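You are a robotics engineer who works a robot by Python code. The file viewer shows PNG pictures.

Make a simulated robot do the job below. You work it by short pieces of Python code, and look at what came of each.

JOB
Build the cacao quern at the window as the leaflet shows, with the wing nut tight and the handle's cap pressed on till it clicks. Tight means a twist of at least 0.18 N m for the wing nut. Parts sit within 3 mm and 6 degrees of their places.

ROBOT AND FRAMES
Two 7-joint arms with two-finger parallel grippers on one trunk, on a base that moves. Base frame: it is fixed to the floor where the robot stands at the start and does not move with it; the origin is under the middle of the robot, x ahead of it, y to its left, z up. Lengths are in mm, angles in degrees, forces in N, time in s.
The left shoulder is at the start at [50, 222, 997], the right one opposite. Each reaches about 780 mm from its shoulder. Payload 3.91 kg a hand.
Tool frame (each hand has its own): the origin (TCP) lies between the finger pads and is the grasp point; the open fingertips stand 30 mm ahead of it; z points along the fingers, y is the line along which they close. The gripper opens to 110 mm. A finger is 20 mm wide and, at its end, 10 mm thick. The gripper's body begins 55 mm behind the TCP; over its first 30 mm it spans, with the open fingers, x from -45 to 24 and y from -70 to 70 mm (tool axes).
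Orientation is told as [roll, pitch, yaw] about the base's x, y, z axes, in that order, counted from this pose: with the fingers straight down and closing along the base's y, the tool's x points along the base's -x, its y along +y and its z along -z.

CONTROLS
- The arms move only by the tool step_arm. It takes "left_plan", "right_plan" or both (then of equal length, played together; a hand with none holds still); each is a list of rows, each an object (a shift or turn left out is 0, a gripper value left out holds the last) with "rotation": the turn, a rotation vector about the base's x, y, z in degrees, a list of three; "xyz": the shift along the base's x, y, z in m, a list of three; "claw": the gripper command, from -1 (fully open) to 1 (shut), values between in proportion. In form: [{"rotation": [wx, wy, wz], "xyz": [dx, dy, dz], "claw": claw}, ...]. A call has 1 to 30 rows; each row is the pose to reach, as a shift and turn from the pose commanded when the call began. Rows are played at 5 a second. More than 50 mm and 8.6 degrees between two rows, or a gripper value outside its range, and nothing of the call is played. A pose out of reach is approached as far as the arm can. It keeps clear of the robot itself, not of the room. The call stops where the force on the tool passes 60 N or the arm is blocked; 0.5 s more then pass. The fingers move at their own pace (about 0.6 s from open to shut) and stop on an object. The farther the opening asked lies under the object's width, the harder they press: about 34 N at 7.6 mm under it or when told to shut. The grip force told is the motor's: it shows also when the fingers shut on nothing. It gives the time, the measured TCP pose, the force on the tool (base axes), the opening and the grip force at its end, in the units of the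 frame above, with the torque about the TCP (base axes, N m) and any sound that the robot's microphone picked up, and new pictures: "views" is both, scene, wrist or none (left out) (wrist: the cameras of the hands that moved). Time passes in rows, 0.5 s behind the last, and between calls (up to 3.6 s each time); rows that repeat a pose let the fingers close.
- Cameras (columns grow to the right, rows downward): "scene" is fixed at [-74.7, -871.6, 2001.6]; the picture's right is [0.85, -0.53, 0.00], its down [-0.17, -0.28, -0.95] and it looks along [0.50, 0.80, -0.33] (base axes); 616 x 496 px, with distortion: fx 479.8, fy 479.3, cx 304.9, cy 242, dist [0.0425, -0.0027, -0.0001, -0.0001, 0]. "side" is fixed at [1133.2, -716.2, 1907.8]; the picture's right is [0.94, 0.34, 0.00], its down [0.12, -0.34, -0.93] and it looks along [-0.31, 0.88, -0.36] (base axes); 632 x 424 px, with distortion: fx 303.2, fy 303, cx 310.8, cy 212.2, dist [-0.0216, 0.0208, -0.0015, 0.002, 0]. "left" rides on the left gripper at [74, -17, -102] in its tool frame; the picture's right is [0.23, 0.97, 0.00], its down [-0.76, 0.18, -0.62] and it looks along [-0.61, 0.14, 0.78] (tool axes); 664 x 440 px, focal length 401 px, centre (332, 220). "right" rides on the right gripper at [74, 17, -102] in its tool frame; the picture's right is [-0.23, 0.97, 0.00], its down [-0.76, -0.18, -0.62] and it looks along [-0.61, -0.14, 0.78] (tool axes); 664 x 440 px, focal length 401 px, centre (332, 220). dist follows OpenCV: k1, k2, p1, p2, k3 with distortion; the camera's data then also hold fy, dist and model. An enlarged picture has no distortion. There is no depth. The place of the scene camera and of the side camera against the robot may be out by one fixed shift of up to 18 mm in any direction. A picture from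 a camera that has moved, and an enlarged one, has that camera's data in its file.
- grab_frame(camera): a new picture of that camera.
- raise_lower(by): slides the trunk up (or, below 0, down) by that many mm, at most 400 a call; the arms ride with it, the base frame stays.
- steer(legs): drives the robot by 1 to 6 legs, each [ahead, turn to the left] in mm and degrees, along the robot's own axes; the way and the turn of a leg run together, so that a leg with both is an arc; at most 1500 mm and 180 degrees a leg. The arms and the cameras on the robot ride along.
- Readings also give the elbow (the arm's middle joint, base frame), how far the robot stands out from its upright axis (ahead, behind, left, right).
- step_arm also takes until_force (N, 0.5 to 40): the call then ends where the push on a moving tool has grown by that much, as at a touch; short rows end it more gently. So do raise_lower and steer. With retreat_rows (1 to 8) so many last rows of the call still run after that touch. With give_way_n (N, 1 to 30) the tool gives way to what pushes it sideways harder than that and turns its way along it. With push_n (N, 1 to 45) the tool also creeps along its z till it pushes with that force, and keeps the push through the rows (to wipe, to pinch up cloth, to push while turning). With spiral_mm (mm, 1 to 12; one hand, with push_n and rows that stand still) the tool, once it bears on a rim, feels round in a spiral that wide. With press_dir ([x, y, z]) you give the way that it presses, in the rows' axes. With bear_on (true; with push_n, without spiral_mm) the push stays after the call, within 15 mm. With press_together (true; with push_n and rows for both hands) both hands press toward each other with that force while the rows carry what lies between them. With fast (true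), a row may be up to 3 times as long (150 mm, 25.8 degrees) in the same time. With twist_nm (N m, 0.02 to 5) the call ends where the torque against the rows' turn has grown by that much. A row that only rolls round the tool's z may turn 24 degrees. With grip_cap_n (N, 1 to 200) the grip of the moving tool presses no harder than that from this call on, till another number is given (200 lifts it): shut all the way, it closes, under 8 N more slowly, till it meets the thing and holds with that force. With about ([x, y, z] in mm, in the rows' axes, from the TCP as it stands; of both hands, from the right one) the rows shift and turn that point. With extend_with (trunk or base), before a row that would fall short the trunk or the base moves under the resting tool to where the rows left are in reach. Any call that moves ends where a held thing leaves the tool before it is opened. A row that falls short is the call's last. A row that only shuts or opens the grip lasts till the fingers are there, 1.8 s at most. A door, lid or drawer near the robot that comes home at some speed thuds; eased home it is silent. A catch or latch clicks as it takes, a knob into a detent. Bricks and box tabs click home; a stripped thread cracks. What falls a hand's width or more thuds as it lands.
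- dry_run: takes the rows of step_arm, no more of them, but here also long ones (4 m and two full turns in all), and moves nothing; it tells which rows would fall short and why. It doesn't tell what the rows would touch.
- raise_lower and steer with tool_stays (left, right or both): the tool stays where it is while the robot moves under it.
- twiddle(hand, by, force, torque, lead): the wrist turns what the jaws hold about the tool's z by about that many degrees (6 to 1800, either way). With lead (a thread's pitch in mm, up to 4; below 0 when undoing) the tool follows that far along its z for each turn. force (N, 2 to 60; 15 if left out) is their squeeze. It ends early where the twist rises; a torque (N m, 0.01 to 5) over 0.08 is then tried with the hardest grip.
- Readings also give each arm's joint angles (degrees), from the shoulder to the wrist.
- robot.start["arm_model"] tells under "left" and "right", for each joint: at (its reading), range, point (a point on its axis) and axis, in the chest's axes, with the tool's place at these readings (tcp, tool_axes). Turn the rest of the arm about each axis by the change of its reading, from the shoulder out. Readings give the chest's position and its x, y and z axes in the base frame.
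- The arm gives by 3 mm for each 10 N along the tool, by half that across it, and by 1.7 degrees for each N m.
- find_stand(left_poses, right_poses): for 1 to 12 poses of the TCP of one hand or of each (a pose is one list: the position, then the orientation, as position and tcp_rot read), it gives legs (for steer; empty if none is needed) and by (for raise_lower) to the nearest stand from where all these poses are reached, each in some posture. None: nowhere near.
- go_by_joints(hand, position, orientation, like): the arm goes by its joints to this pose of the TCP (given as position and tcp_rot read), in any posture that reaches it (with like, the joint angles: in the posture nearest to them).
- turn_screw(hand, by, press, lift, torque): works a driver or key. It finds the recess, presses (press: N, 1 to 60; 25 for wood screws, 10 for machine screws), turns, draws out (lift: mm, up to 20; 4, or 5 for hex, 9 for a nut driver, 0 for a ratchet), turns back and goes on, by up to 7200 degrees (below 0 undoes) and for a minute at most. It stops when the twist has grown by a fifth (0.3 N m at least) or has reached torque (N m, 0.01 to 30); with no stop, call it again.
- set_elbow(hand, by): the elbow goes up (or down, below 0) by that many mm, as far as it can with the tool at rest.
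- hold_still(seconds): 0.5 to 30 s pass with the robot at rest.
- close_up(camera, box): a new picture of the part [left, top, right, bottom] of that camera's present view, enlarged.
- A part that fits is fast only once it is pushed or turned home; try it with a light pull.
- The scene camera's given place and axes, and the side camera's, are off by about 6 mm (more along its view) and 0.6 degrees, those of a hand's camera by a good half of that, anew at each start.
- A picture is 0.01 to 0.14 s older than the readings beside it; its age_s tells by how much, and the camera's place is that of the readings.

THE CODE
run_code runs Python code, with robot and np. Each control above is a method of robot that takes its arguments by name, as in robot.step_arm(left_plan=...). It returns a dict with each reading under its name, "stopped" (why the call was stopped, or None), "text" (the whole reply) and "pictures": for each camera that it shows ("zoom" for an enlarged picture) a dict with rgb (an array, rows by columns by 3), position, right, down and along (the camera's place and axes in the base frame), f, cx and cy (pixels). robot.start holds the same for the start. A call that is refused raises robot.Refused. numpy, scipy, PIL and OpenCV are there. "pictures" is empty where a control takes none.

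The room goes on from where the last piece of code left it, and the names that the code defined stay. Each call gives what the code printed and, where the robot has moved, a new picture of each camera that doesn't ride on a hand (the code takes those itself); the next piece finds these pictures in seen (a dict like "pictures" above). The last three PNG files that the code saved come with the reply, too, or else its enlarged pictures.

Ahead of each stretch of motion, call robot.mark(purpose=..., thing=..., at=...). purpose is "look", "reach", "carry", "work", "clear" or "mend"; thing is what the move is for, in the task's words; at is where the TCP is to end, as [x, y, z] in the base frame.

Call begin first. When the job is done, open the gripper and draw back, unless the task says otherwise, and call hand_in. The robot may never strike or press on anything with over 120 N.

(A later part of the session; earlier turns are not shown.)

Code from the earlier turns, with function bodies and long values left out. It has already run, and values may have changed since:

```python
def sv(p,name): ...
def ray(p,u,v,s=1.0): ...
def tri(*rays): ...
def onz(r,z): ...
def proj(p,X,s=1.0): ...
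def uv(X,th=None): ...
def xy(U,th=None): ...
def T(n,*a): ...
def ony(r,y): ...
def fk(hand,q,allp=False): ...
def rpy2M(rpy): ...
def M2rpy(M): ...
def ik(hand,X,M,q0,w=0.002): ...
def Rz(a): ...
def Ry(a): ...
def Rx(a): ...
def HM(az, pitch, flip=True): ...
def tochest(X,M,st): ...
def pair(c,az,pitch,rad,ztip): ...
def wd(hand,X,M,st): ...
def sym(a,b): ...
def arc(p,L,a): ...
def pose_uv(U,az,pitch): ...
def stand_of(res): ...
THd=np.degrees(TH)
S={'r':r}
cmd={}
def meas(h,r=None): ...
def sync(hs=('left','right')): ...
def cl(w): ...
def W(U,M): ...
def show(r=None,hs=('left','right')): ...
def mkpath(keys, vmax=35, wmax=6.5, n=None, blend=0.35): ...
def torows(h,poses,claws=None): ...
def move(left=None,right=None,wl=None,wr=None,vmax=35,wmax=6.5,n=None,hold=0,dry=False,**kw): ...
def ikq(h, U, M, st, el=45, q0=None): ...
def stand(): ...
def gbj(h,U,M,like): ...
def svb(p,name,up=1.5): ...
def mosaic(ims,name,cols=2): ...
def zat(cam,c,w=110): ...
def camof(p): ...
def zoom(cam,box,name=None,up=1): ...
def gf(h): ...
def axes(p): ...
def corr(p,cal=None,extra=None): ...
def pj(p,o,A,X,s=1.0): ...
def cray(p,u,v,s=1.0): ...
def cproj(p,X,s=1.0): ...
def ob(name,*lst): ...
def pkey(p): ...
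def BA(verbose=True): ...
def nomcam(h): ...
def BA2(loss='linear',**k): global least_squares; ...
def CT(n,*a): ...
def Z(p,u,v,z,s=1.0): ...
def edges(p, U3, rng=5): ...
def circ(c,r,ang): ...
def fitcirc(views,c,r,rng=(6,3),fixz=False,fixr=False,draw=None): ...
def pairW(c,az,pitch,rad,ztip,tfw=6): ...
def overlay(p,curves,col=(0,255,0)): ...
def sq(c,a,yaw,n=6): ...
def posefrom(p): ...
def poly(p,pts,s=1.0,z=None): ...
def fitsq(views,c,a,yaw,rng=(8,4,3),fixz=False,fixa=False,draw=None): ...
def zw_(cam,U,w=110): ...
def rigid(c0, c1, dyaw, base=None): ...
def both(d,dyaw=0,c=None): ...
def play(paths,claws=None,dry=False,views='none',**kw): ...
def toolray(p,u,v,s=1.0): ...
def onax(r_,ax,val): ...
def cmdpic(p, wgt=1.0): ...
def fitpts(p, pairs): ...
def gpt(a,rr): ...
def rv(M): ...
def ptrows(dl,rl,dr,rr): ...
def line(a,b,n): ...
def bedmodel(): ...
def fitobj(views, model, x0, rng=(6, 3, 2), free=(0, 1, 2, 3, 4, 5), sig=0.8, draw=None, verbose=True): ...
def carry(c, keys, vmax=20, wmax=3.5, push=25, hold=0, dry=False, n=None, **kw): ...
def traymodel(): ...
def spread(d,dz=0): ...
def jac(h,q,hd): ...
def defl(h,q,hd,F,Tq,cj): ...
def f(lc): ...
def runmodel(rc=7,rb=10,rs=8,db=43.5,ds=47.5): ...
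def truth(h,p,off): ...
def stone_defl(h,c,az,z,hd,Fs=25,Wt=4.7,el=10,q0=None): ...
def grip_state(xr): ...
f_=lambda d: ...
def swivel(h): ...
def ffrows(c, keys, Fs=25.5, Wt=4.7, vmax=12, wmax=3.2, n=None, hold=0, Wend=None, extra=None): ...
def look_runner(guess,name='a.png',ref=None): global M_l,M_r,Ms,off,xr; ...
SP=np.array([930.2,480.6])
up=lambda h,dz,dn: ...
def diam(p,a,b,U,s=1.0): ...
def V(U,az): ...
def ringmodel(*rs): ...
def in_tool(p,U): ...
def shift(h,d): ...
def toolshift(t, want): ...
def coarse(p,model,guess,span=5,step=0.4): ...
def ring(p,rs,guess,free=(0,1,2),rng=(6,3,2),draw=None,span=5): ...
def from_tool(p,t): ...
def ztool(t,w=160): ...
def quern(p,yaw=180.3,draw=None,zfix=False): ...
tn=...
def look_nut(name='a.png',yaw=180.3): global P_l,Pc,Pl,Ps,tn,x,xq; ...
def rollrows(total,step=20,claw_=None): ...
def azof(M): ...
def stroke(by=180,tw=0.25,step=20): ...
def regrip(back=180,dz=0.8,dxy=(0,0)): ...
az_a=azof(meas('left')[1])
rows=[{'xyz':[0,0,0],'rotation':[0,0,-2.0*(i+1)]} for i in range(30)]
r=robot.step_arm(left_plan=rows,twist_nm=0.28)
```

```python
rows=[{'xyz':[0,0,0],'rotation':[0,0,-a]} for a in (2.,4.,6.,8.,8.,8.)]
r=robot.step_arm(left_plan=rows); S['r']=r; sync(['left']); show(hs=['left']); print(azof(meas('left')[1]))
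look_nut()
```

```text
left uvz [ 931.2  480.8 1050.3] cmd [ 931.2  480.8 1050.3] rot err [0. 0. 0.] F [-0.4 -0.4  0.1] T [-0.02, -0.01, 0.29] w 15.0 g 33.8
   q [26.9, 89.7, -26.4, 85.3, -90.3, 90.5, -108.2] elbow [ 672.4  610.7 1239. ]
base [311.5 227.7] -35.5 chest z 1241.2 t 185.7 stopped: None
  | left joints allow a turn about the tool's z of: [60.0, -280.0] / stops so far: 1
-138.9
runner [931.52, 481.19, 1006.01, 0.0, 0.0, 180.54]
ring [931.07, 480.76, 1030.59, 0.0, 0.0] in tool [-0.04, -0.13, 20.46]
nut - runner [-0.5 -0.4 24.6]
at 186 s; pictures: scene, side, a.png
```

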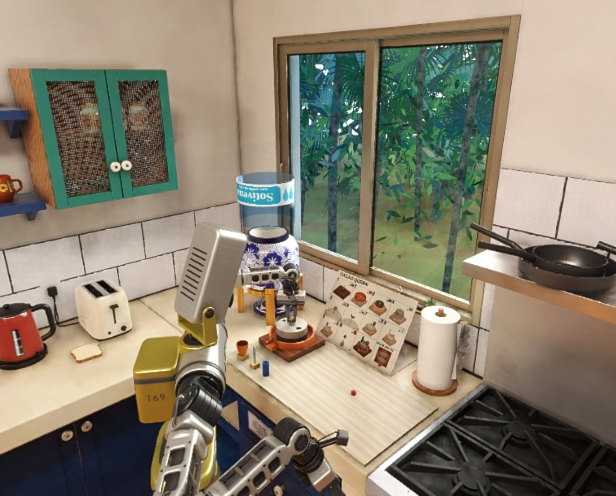

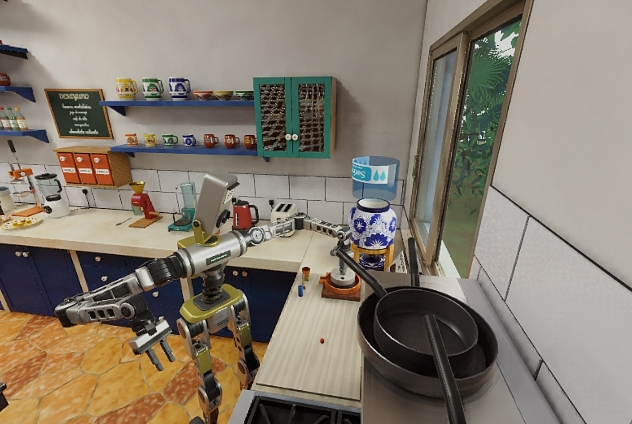

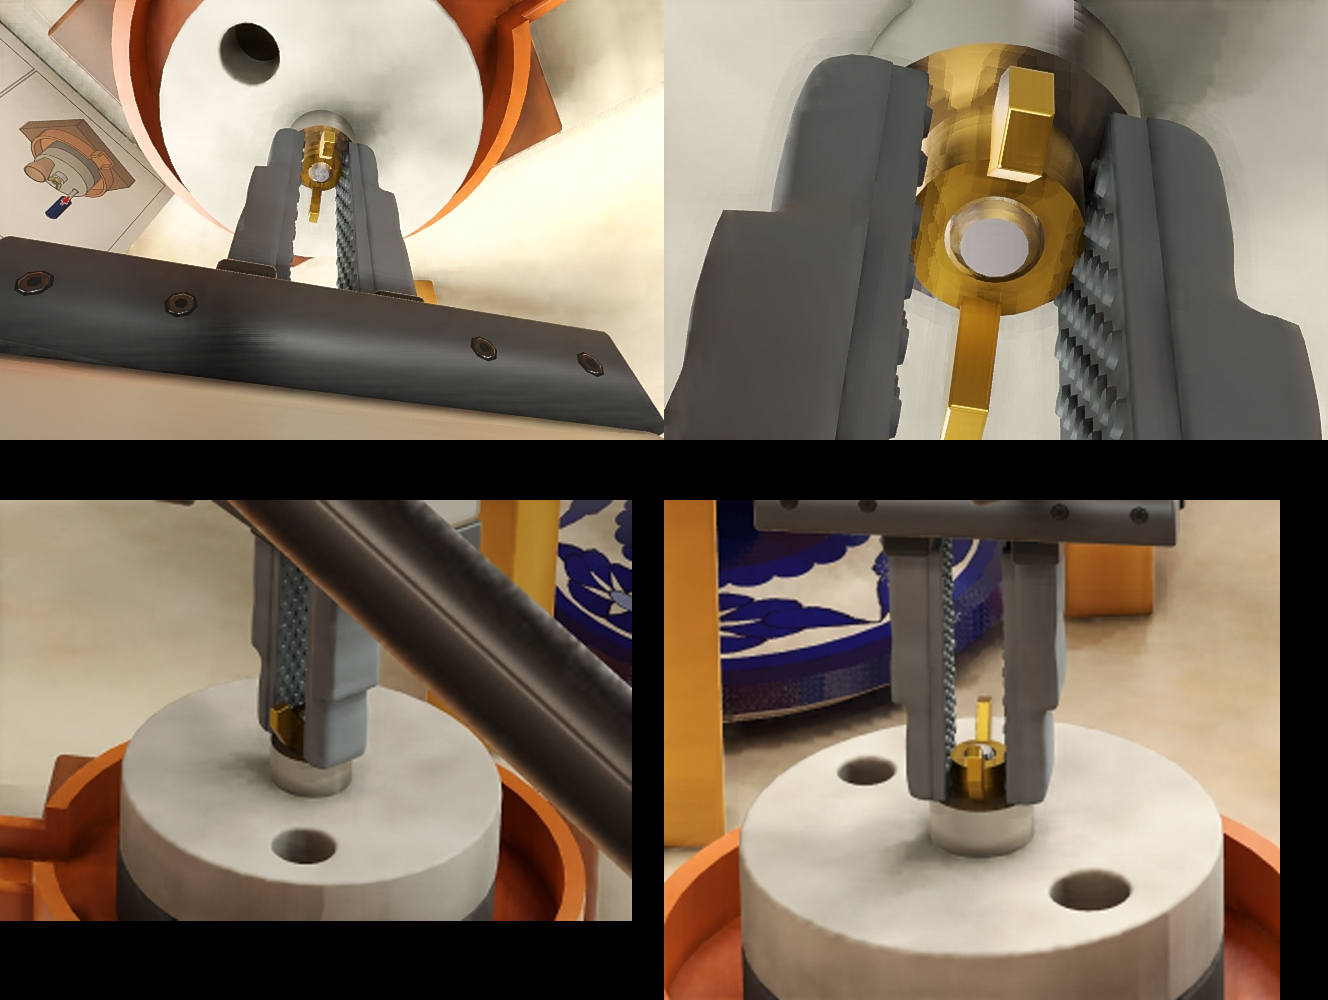

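```python
hpC=np.array([721.2,539.2])
X0,M0=meas('left'); cmd['left']=(X0,Rz(-0.6)@Rz(THd)@HM(azof(M0),0))
p_=[cmd['left']]+[shift('left',[0,0,z]) for z in (8,28,50)]
sv_=cmd['left']; ks=[p_[-1],V((860,500,1105),-120),V((735,536,1075),-95),V((*hpC,1032),-90)]
p2=mkpath({'left':ks},32,6.5)['left']
t_=play({'left':p_+p2},dry=True)['text']; print(t_)
for U,az in (((719.6,459.8,1010),-90),((717,390,985),-90),((930,527,1160),-90),((930,438,1110),-90)):
    print(U,[ikq('left',np.array(U,float),HM(az,0),stand(),el,np.array([60,100,-60,100,-90,90,-60.])) for el in (-20,10)])
```

```text
every row is in reach
(719.6, 459.8, 1010) [(array([ 126.9,  128.6, -121.4,  137. , -106.1,  105.3,  -42. ]), 0.0), (array([ 79.3, 119.7, -93.4, 137. , -95.7,  77.5, -36.7]), 0.0)]
(717, 390, 985) [(array([ 142.8,  120.8, -146.5,  139.1, -111.9,  103.1,  -26.1]), 0.0), (array([  78. ,  103.8,  -96.8,  139.1, -102.3,   75.8,  -17.8]), 0.0)]
(930, 527, 1160) [(array([ 30.1,  88.2,  -6.4,  77.4, -97.1, 112.7, -67.9]), 0.0), (array([  9.9, 106.6, -10. ,  77.4, -74. ,  93.8, -69.4]), 0.0)]
(930, 438, 1110) [(array([ 43.3,  79.5, -23.9,  86.7, -99.3, 109.2, -53.5]), 0.0), (array([ 149.4,   80.4, -147. ,   85.8,  -81.9,   93.1,  -53.4]), 2.7)]
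at 186 s; pictures: scene, side
```

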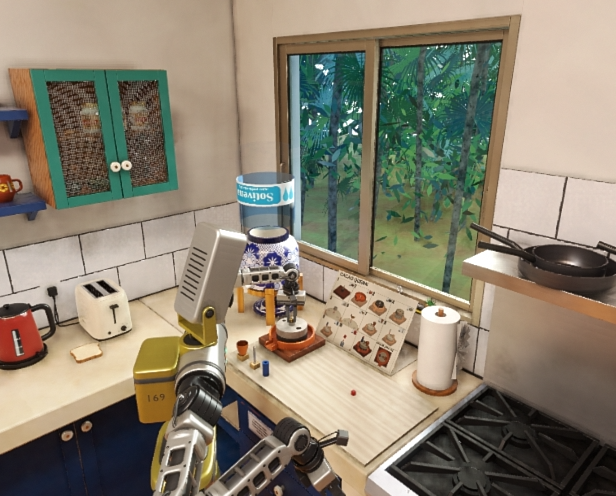

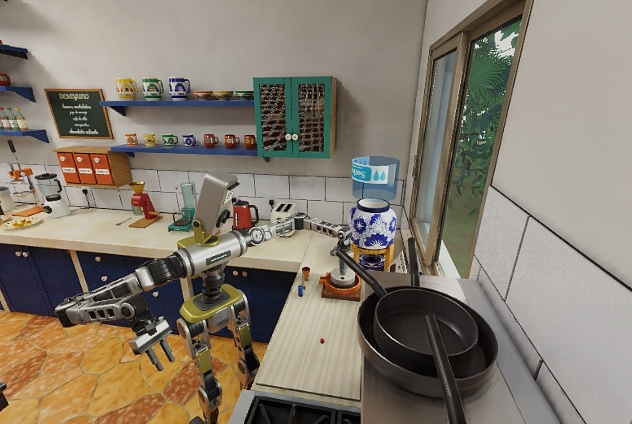

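```python
robot.mark(purpose='clear',thing='wing nut',at=[float(v) for v in p_[-1][0]])
play({'left':p_},{'left':[cl(46)]*4})
robot.mark(purpose='reach',thing='hopper',at=[float(v) for v in xy([*hpC,996])])
play({'left':p2},{'left':[cl(66)]*len(p2)}); show(hs=['left'])
O_l=gf('left'); Ol=zw_('left',(*hpC,975),240); Ps=zw_('side',(*SP,1020),40); Pc=zw_('scene',(*SP,1020),40)
mosaic([O_l,Ol,Ps,Pc],'a.png')
x,t=ring(Ol,(23.8,),(*hpC,980.7),free=(0,1),draw='b.png')
```

```text
left uvz [ 719.8  538.8 1033.6] cmd [ 721.2  539.2 1032. ] rot err [-0.2 -0.2 -0.3] F [-1.   0.4  0.2] T [0.03, 0.01, -0.01] w 65.9 g 0.0
   q [41.6, 136.2, -75.5, 129.9, -75.6, 52.7, -61.6] elbow [ 506.3  633.1 1392.8]
base [311.5 227.7] -35.5 chest z 1241.2 t 189.7 stopped: None
  | left joints allow a turn about the tool's z of: [110.0, -260.0] / stops so far: 1
ring [721.62, 538.7, 980.7, 0.0, 0.0] in tool [0.01, -2.47, 52.63]
at 190 s; pictures: scene, side, a.png, b.png
```

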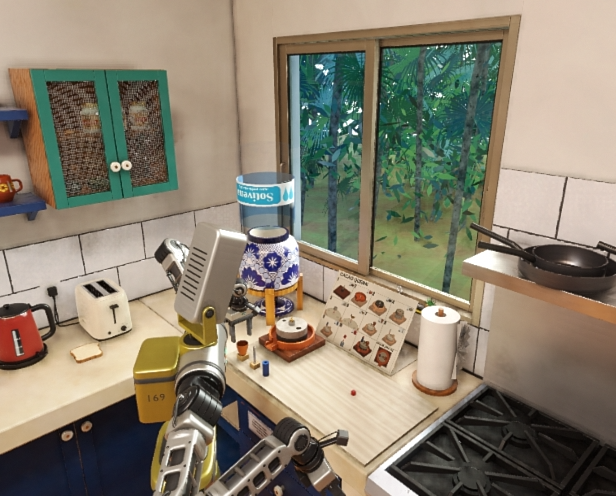

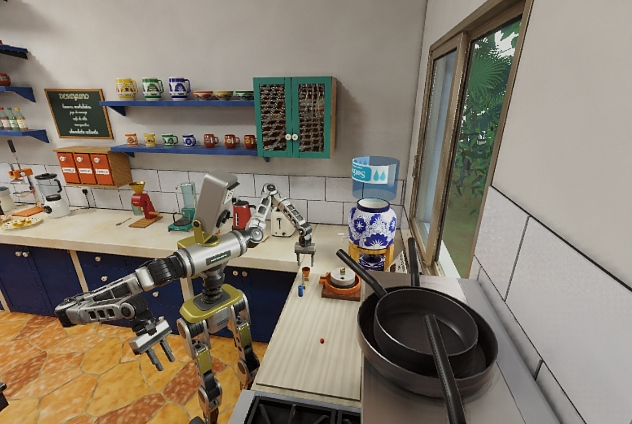

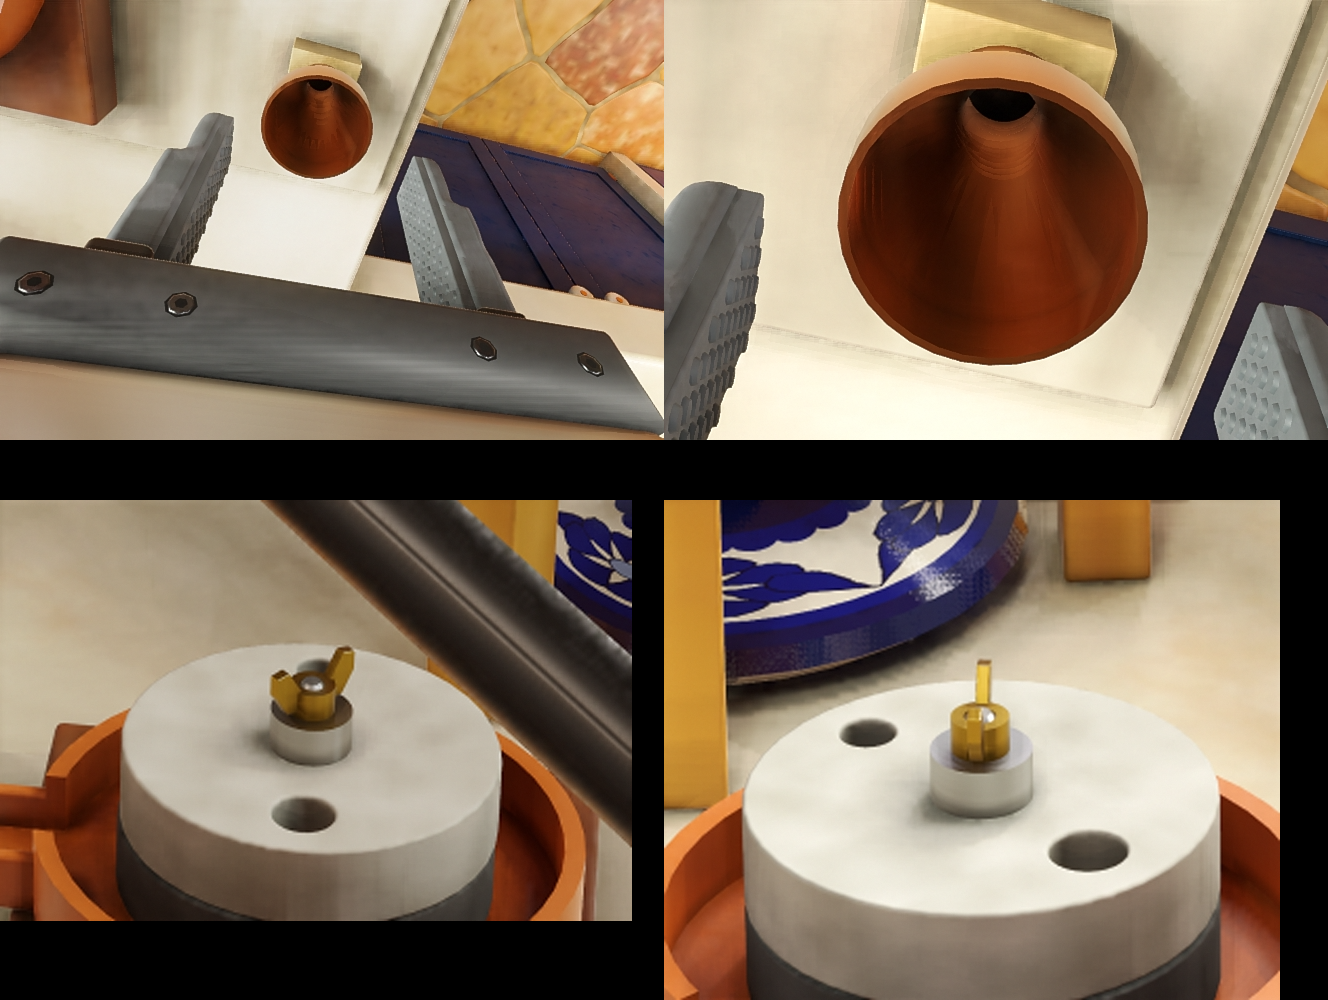

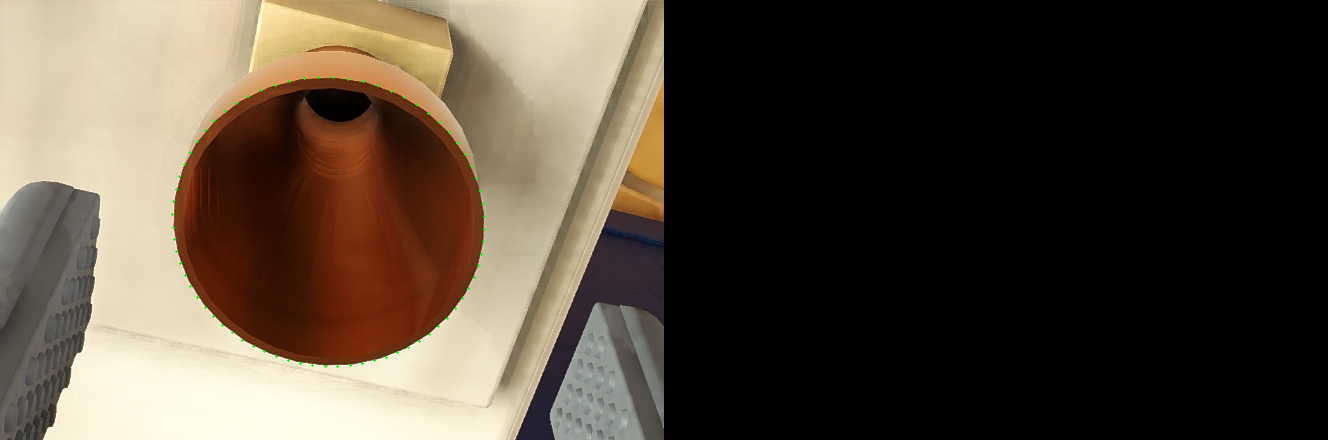

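```python
x,t3=ring(Ol,(23.8,),x[:3],span=0); t=(t+t3)/2
d=toolshift(t,(0,0,14)); print(uv(d))
move([shift('left',d*[1,1,.45]),shift('left',d)],vmax=12); show(hs=['left'])
Ol=ztool((0,0,14),260); x,t=ring(Ol,(23.8,),from_tool(Ol,(0,0,14)),span=3)
if np.hypot(t[0],t[1])<2.5:
    d=toolshift([0,t[1],0],(0,0,0))
    play({'left':[shift('left',d)]*2+[shift('left',d)]*3},{'left':[cl(56),1,1,1,1]},grip_cap_n=22); show(hs=['left'])
    Ol=ztool((0,0,14),260); x,th_=ring(Ol,(23.8,),from_tool(Ol,(t[0],0,14)),span=2)
    if 43<S['r']['left_width']<50:
        robot.mark(purpose='carry',thing='hopper',at=[float(v) for v in xy([930.5,438,1070])])
        move(shift('left',[0,0,42]),vmax=9); show(hs=['left'])
O_l=gf('left'); Ol=ztool((0,0,25),260); Os=zw_('side',(*hpC,985),40); Oc=zw_('scene',(*hpC,985),40)
mosaic([O_l,Ol,Os,Oc],'a.png')
```

```text
ring [721.56, 539.06, 979.77, 0.0, 0.0] in tool [-0.36, -2.4, 53.56]
[  2.4   0.2 -39.1]
left uvz [722.6 538.9 994.5] cmd [723.6 539.4 992.9] rot err [-0.1 -0.2 -0.3] F [ 0.2  0.2 -0.1] T [-0.01, -0.01, 0.0] w 65.9 g 0.0
   q [39.1, 130.2, -80.1, 128.0, -82.1, 46.7, -57.3] elbow [ 536.6  638.1 1380.7]
base [311.5 227.7] -35.5 chest z 1241.2 t 191.4 stopped: None
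  | left joints allow a turn about the tool's z of: [110.0, -320.0] / stops so far: 1
ring [721.48, 539.27, 979.16, 0.0, 0.0] in tool [0.09, 1.55, 14.34]
left uvz [721.8 540.3 993.1] cmd [722.1 539.4 992.9] rot err [ 0.1 -0.2  0.2] F [0.3 0.  0.1] T [0.01, 0.0, -0.03] w 47.3 g 19.9
   q [39.0, 130.4, -80.3, 128.3, -82.3, 46.5, -56.7] elbow [ 533.3  637.9 1379.5]
base [311.5 227.7] -35.5 chest z 1241.2 t 193.4 stopped: None
  | left joints allow a turn about the tool's z of: [110.0, -320.0] / stops so far: 1
ring [721.45, 540.55, 980.45, 0.0, 0.0] in tool [-0.09, -0.23, 13.8]
left uvz [ 721.7  538.5 1035.8] cmd [ 722.1  539.4 1034.9] rot err [ 0.  -0.2  0.1] F [-0.3 -0.5 -0.7] T [0.0, -0.01, -0.03] w 47.3 g 19.7
   q [40.9, 136.1, -74.7, 129.6, -75.0, 52.8, -61.2] elbow [ 508.7  633.7 1397.5]
base [311.5 227.7] -35.5 chest z 1241.2 t 195.2 stopped: None
  | left joints allow a turn about the tool's z of: [110.0, -260.0] / stops so far: 1
at 195 s; pictures: scene, side, a.png
```

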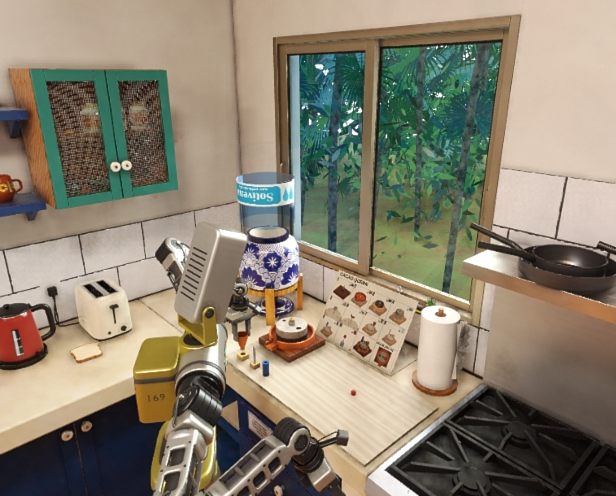

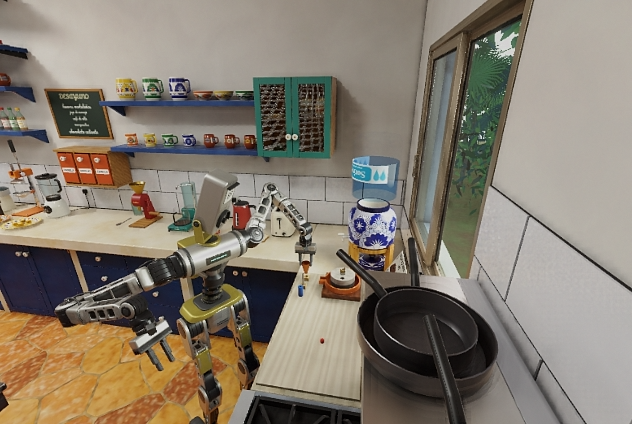

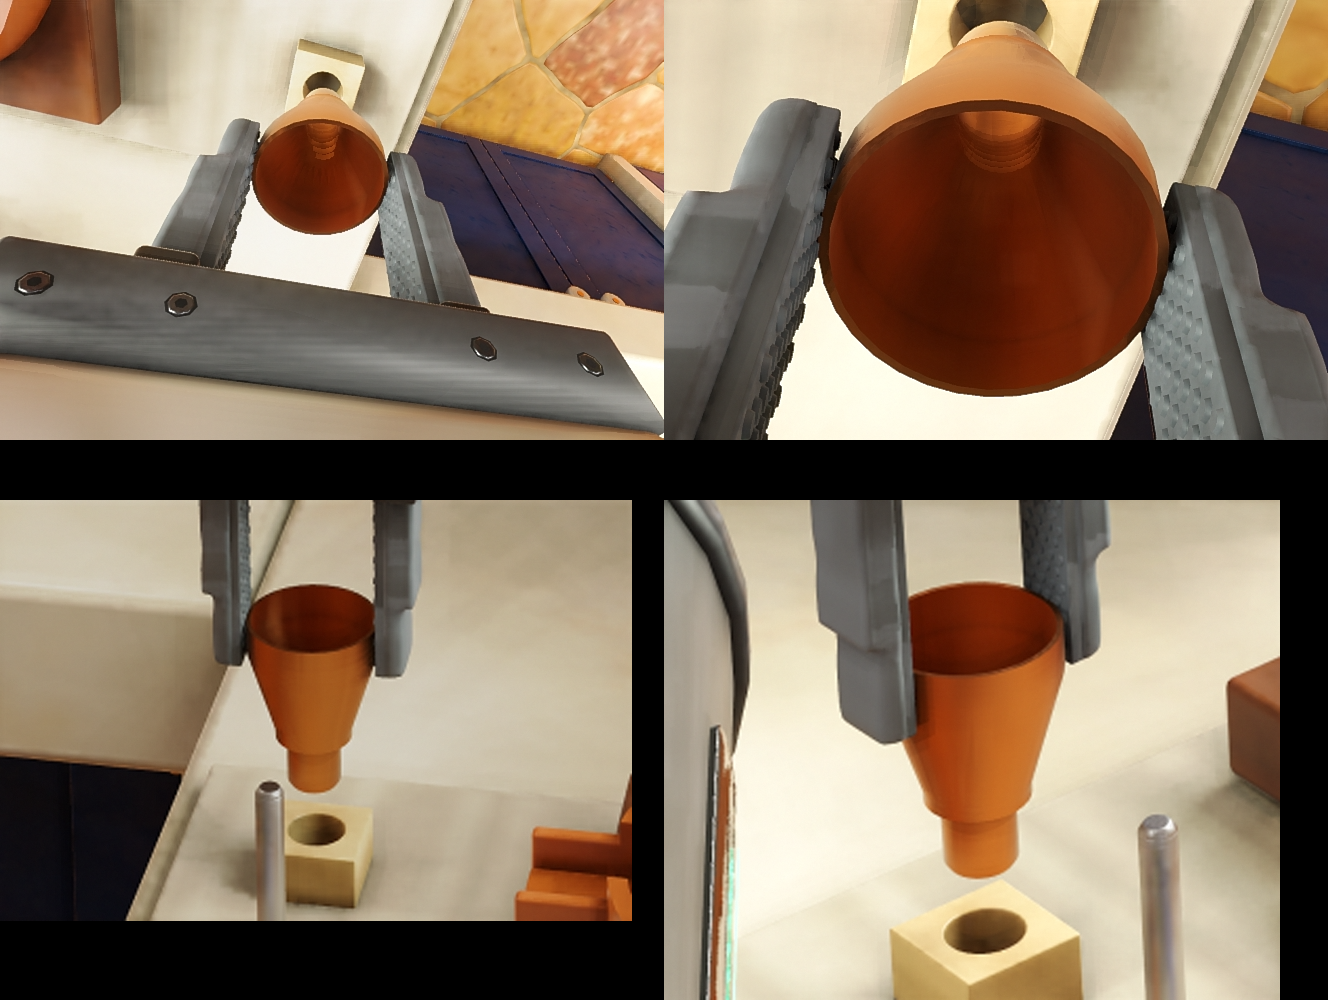

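```python
top=fitcirc([(Os,np.arange(0,360,4.)),(Oc,np.arange(0,360,4.))],(721.5,539,1022),23.8,rng=(6,3,2))
g=CT('stem bottom',(Os,314.5,279),(Oc,317,357))
bot=fitcirc([(Os,np.arange(190,370,5.)),(Oc,np.arange(140,320,5.))],g,10,rng=(6,3,2),draw='b.png')
print('bottom - top',bot[:3]-top[:3],'stem dia',diam(Oc,(279,340),(354,340),g),diam(Os,(289,270),(340,270),g))
x,th_=ring(Ol,(23.8,),from_tool(Ol,th_),span=2)
HL=top[2]-bot[2]; bigH=np.array([931.0,438.0])
zc=1007+10+HL+th_[2]
ks=[V((750,520,zc+12),-90),V((880,440,zc+12),-90),V((*bigH,zc),-90)]
t_=move(ks,vmax=30,dry=True)['text']; print(zc,t_)
if t_.startswith('every'):
    move(ks,vmax=30); show(hs=['left'])
    P_l=gf('left'); Pl=ztool((0,0,50),240); Ps=zw_('side',(*bigH,1040),40); Pc=zw_('scene',(*bigH,1040),40)
    mosaic([P_l,Pl,Ps,Pc],'a.png')
```

```text
circle [721.33, 538.44, 1021.75, 23.85] inliers 123 / 131
stem bottom [721.3 538.7 954.6] [0.3 0.3]
circle [721.11, 538.69, 954.06, 8.68] inliers 69 / 71
bottom - top [ -0.2   0.2 -67.7] stem dia 19.368077734014843 18.587242158759697
ring [721.52, 538.74, 1021.84, 0.0, 0.0] in tool [-0.13, -0.21, 13.84]
1098.5259506636803 every row is in reach
left uvz [ 933.1  437.1 1100.7] cmd [ 931.   438.  1098.5] rot err [ 0.1  0.2 -0.4] F [-0.6 -1.   0.1] T [0.0, 0.02, -0.03] w 47.3 g 19.6
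   q [-16.8, 108.7, 7.3, 86.2, -71.2, 81.4, -56.4] elbow [ 684.2  579.1 1326.2]
base [311.4 227.7] -35.5 chest z 1240.9 t 198.1 stopped: None
  | left joints allow a turn about the tool's z of: [110.0, -260.0] / stops so far: 1
at 198 s; pictures: scene, side, b.png, a.png
```

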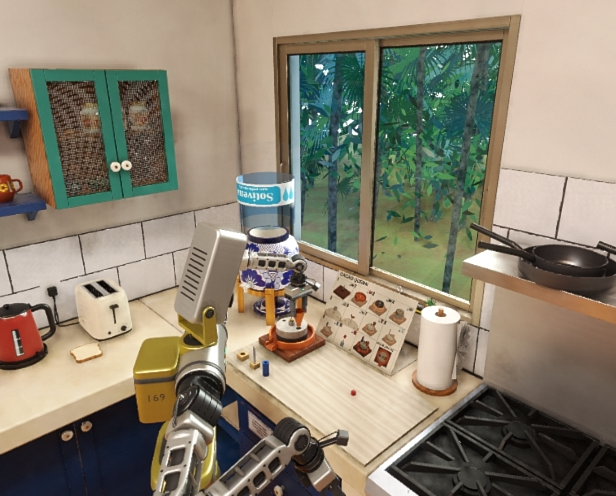

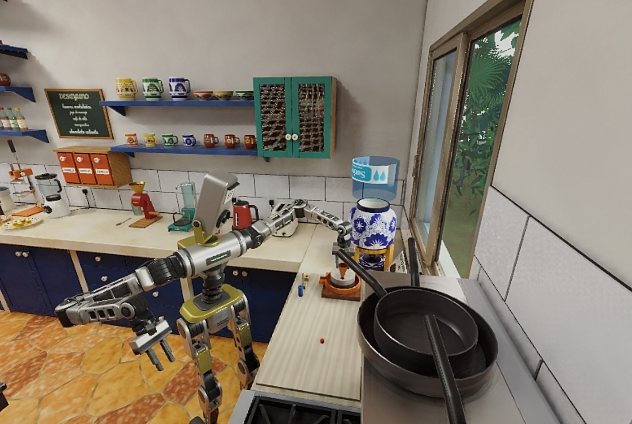

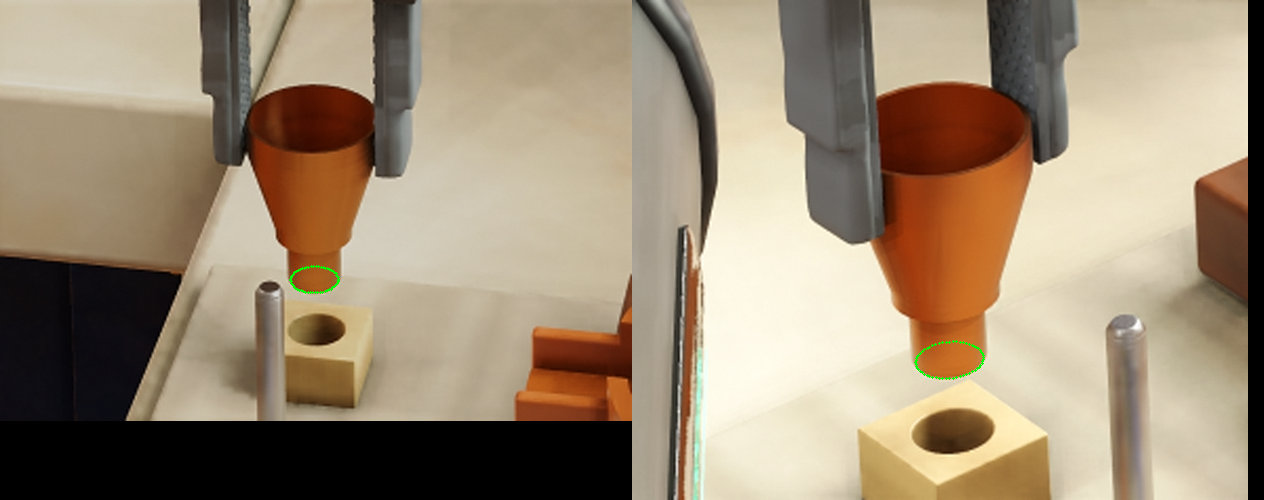

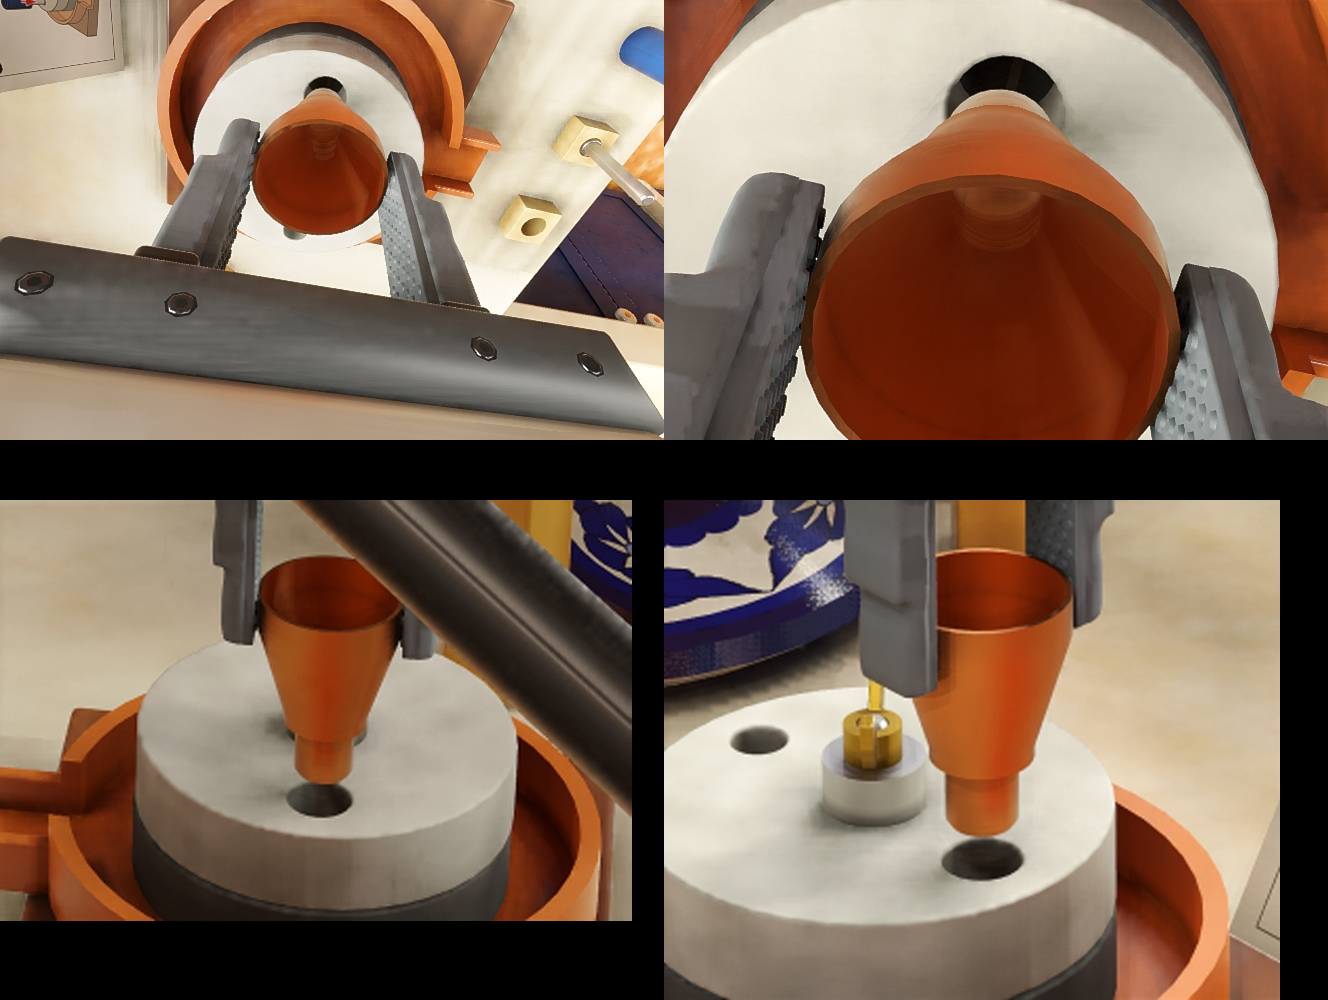

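```python
import inspect
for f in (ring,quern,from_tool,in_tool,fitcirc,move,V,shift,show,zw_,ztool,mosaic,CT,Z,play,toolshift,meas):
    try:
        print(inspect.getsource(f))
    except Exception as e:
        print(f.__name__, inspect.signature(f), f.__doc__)
show(['left'])
```

```text
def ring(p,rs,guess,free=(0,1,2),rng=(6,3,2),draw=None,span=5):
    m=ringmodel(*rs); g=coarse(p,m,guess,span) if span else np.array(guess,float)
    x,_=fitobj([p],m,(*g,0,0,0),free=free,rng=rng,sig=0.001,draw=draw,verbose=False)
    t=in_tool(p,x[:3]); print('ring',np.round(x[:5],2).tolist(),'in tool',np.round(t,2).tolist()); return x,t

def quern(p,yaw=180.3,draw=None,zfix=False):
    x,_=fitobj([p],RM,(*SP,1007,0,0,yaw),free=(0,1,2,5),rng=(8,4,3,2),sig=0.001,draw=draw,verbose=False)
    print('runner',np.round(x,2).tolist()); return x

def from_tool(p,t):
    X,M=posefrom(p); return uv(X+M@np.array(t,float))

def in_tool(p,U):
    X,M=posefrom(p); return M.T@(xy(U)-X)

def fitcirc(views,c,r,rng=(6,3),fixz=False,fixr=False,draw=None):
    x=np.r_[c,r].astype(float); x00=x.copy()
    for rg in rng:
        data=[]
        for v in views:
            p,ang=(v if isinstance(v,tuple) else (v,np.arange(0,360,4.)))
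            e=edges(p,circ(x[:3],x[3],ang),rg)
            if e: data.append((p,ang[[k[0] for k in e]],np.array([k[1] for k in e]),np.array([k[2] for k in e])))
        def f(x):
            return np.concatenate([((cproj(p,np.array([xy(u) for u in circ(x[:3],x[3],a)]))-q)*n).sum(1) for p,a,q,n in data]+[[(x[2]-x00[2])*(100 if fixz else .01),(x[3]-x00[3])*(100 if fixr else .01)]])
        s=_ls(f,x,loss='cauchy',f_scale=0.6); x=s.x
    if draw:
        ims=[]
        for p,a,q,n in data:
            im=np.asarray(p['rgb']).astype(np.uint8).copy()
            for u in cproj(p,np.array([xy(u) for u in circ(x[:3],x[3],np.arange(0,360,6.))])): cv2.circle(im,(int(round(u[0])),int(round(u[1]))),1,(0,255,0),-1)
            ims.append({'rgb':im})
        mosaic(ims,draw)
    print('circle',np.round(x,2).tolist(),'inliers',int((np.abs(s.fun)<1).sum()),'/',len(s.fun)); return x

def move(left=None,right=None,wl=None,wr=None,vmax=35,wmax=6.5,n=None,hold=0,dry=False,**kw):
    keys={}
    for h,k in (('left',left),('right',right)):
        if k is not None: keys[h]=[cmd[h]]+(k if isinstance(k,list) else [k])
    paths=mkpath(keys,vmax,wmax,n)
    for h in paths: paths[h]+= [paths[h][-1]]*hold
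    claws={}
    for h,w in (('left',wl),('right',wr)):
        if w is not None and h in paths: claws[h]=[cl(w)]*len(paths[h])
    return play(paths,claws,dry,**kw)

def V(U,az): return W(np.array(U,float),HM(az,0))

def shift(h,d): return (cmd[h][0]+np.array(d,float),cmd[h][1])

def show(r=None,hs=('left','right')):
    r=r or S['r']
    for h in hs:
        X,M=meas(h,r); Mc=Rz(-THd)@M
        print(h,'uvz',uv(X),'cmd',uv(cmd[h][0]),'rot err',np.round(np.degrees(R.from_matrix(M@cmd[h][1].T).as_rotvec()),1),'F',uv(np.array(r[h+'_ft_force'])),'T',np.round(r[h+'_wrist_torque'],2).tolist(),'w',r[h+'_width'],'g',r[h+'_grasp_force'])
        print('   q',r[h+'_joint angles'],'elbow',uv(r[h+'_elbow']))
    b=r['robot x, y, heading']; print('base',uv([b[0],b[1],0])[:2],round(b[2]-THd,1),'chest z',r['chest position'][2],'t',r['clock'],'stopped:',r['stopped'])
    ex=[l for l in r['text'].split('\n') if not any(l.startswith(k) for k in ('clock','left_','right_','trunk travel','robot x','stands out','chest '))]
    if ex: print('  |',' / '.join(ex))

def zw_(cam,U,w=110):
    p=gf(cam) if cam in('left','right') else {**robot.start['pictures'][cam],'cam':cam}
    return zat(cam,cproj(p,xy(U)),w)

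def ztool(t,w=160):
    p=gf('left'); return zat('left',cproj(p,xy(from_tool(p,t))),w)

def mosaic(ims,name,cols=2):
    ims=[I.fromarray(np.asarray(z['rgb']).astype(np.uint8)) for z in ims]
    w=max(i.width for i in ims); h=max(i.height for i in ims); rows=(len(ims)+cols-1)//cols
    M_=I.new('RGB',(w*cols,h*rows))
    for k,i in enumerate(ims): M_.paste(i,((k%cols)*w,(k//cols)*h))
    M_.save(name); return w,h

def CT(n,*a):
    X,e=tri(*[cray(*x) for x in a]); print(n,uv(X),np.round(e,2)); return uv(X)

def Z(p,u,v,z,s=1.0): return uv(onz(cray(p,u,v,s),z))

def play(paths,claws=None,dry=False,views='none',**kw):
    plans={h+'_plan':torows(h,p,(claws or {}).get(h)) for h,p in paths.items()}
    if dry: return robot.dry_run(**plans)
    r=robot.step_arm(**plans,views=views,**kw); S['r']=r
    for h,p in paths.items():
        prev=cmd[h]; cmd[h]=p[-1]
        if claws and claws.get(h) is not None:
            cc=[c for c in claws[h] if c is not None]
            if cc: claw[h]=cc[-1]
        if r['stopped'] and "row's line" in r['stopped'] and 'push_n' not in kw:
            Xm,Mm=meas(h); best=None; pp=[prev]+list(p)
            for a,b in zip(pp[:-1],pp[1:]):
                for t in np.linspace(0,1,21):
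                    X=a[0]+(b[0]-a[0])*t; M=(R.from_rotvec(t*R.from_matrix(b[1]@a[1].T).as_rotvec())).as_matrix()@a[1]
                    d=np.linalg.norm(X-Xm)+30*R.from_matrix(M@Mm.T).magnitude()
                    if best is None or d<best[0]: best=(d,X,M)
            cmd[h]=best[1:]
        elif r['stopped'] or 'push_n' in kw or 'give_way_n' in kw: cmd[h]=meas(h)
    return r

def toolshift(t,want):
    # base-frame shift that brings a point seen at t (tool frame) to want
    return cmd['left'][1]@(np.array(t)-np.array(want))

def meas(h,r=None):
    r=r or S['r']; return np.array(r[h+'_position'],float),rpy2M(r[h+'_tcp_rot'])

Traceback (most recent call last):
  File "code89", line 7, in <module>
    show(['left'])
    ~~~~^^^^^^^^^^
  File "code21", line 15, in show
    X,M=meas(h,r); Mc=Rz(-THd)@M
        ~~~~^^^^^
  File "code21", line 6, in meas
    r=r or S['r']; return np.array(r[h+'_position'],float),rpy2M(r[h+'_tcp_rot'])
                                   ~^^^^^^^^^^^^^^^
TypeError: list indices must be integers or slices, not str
at 198 s; pictures: none, as the robot has not moved
```

```python
show(hs=['left'])
xq=quern(P_l,draw='a.png')
hole=xq[:2]+(Rz(xq[5])@np.array([0,42.5,0]))[:2]
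print('big hole',hole, 'small', xq[:2]+(Rz(xq[5])@np.array([0,-46.3,0]))[:2])
print('hopper top by th_',from_tool(P_l,th_), 'stem tip',from_tool(P_l,np.array(th_)+[0,0,67.7]))
x,t=ring(Pl,(23.8,),from_tool(Pl,th_),draw='b.png')
mosaic([P_l,Pl,Ps,Pc],'c.png')
```

```text
left uvz [ 933.1  437.1 1100.7] cmd [ 931.   438.  1098.5] rot err [ 0.1  0.2 -0.4] F [-0.6 -1.   0.1] T [0.0, 0.02, -0.03] w 47.3 g 19.6
   q [-16.8, 108.7, 7.3, 86.2, -71.2, 81.4, -56.4] elbow [ 684.2  579.1 1326.2]
base [311.4 227.7] -35.5 chest z 1240.9 t 198.1 stopped: None
  | left joints allow a turn about the tool's z of: [110.0, -260.0] / stops so far: 1
runner [930.52, 481.05, 1007.79, 0.0, 0.0, 179.97]
big hole [930.5 438.6] small [930.5 527.4]
hopper top by th_ [ 931.6  438.2 1086.9] stem tip [ 931.4  438.2 1019.2]
ring [931.61, 438.27, 1086.89, 0.0, 0.0] in tool [-0.16, -0.2, 13.83]
at 198 s; pictures: a.png, b.png, c.png
```

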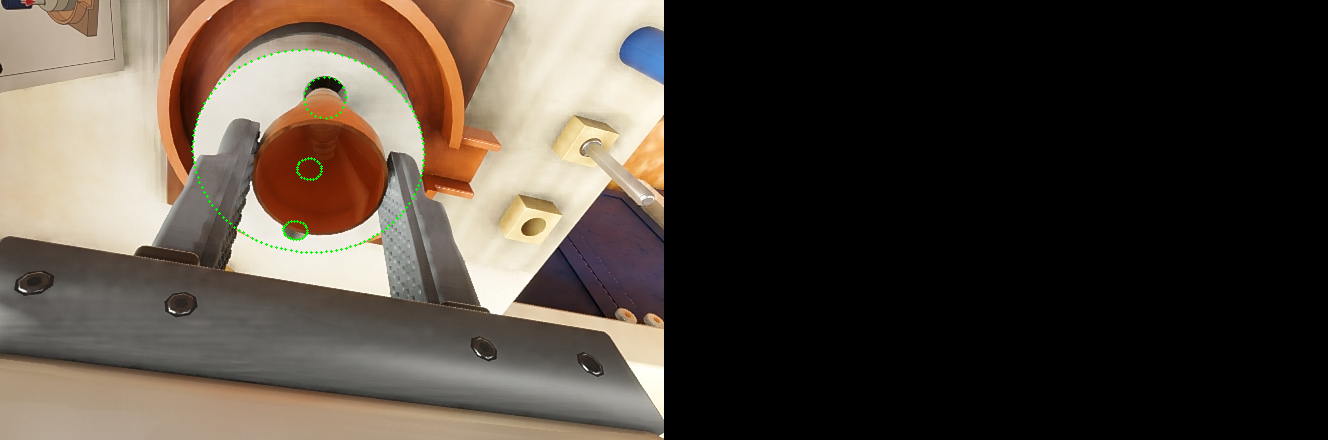

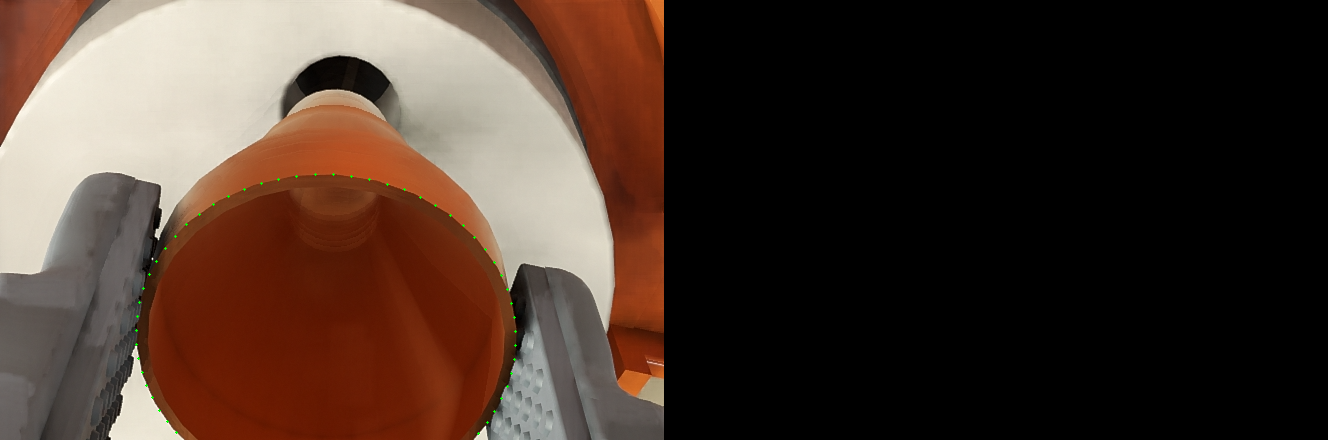

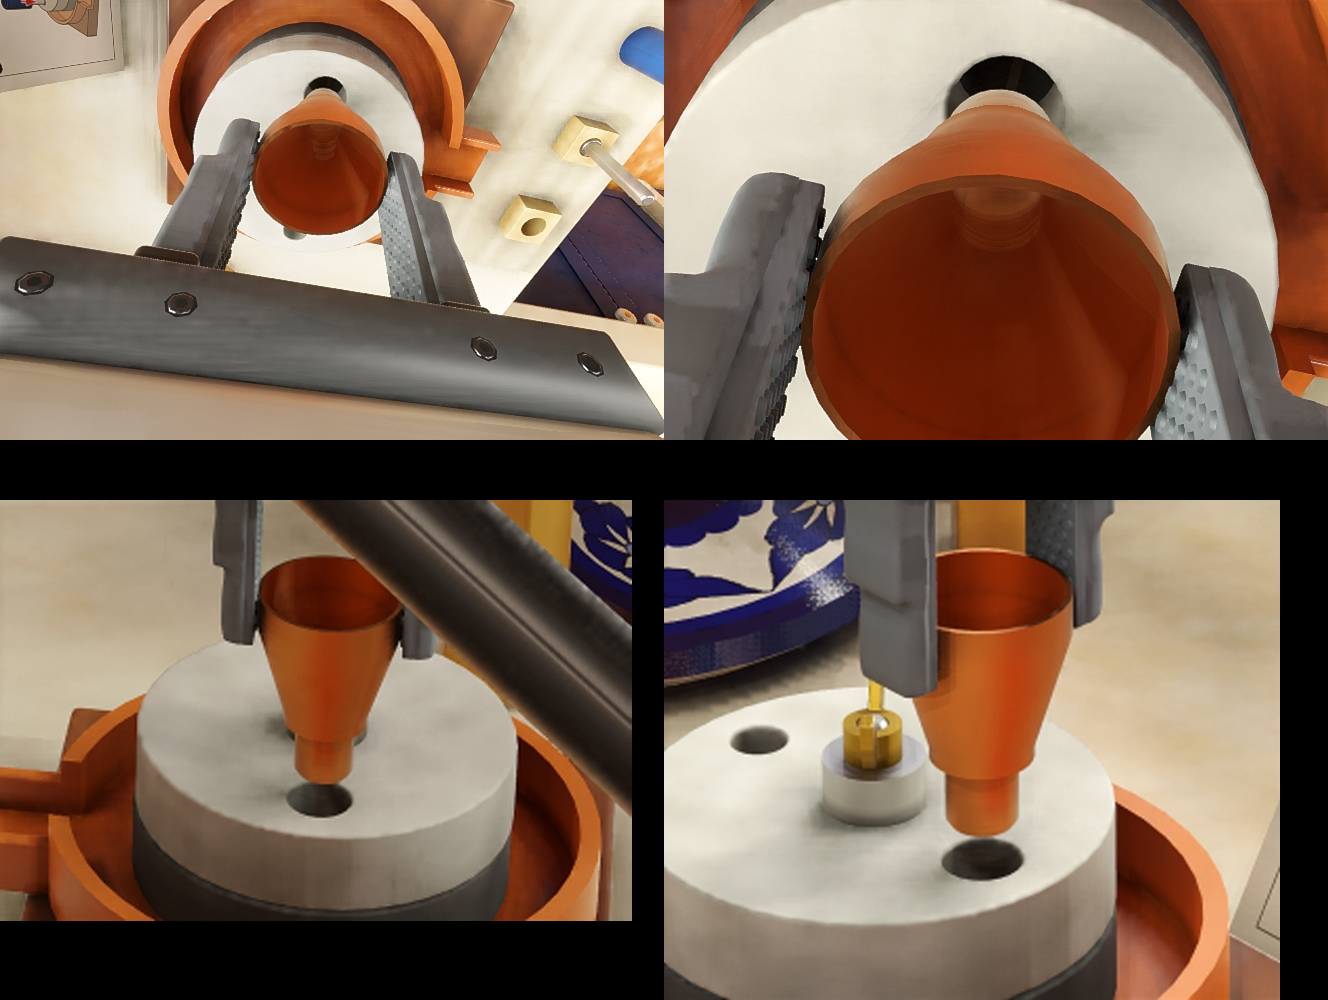

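```python
robot.mark(purpose='carry',thing='hopper',at=xy([929.9,437.5,1066]).tolist())
move(left=[V([929.9,437.5,1092],-90),V([929.9,437.5,1063],-90)],vmax=5,until_force=4)
show(hs=['left'])
P_l=gf('left'); 
Ps=zw_('side',[931,438,1030],110); Pc=zw_('scene',[931,438,1030],110)
x,t=ring(P_l,(23.8,),from_tool(P_l,th_))
mosaic([P_l,Ps,Pc],'c.png')
```

```text
left uvz [ 931.6  436.5 1070.3] cmd [ 929.9  437.5 1070.2] rot err [-0.2 -0.1 -0.3] F [ 2.5 -0.6 -0.1] T [0.0, -0.12, -0.03] w 47.3 g 19.9
   q [-19.1, 106.9, 6.1, 87.9, -73.2, 77.1, -55.3] elbow [ 687.8  588.4 1317.9]
base [311.5 227.7] -35.5 chest z 1240.9 t 200.6 stopped: stopped in row 10 (left hand): the force on the tool changed by as much as was asked; the commanded pose now lies on the row's line, as far along as the tool got
  | left joints allow a turn about the tool's z of: [110.0, -260.0] / stops so far: 1 / stopped in row 10 (left hand): the force on the tool changed by as much as was asked; the commanded pose now lies on the row's line, as far along as the tool got
ring [929.1, 438.28, 1055.83, 0.0, 0.0] in tool [-0.21, -0.32, 14.04]
at 201 s; pictures: scene, side, c.png
```

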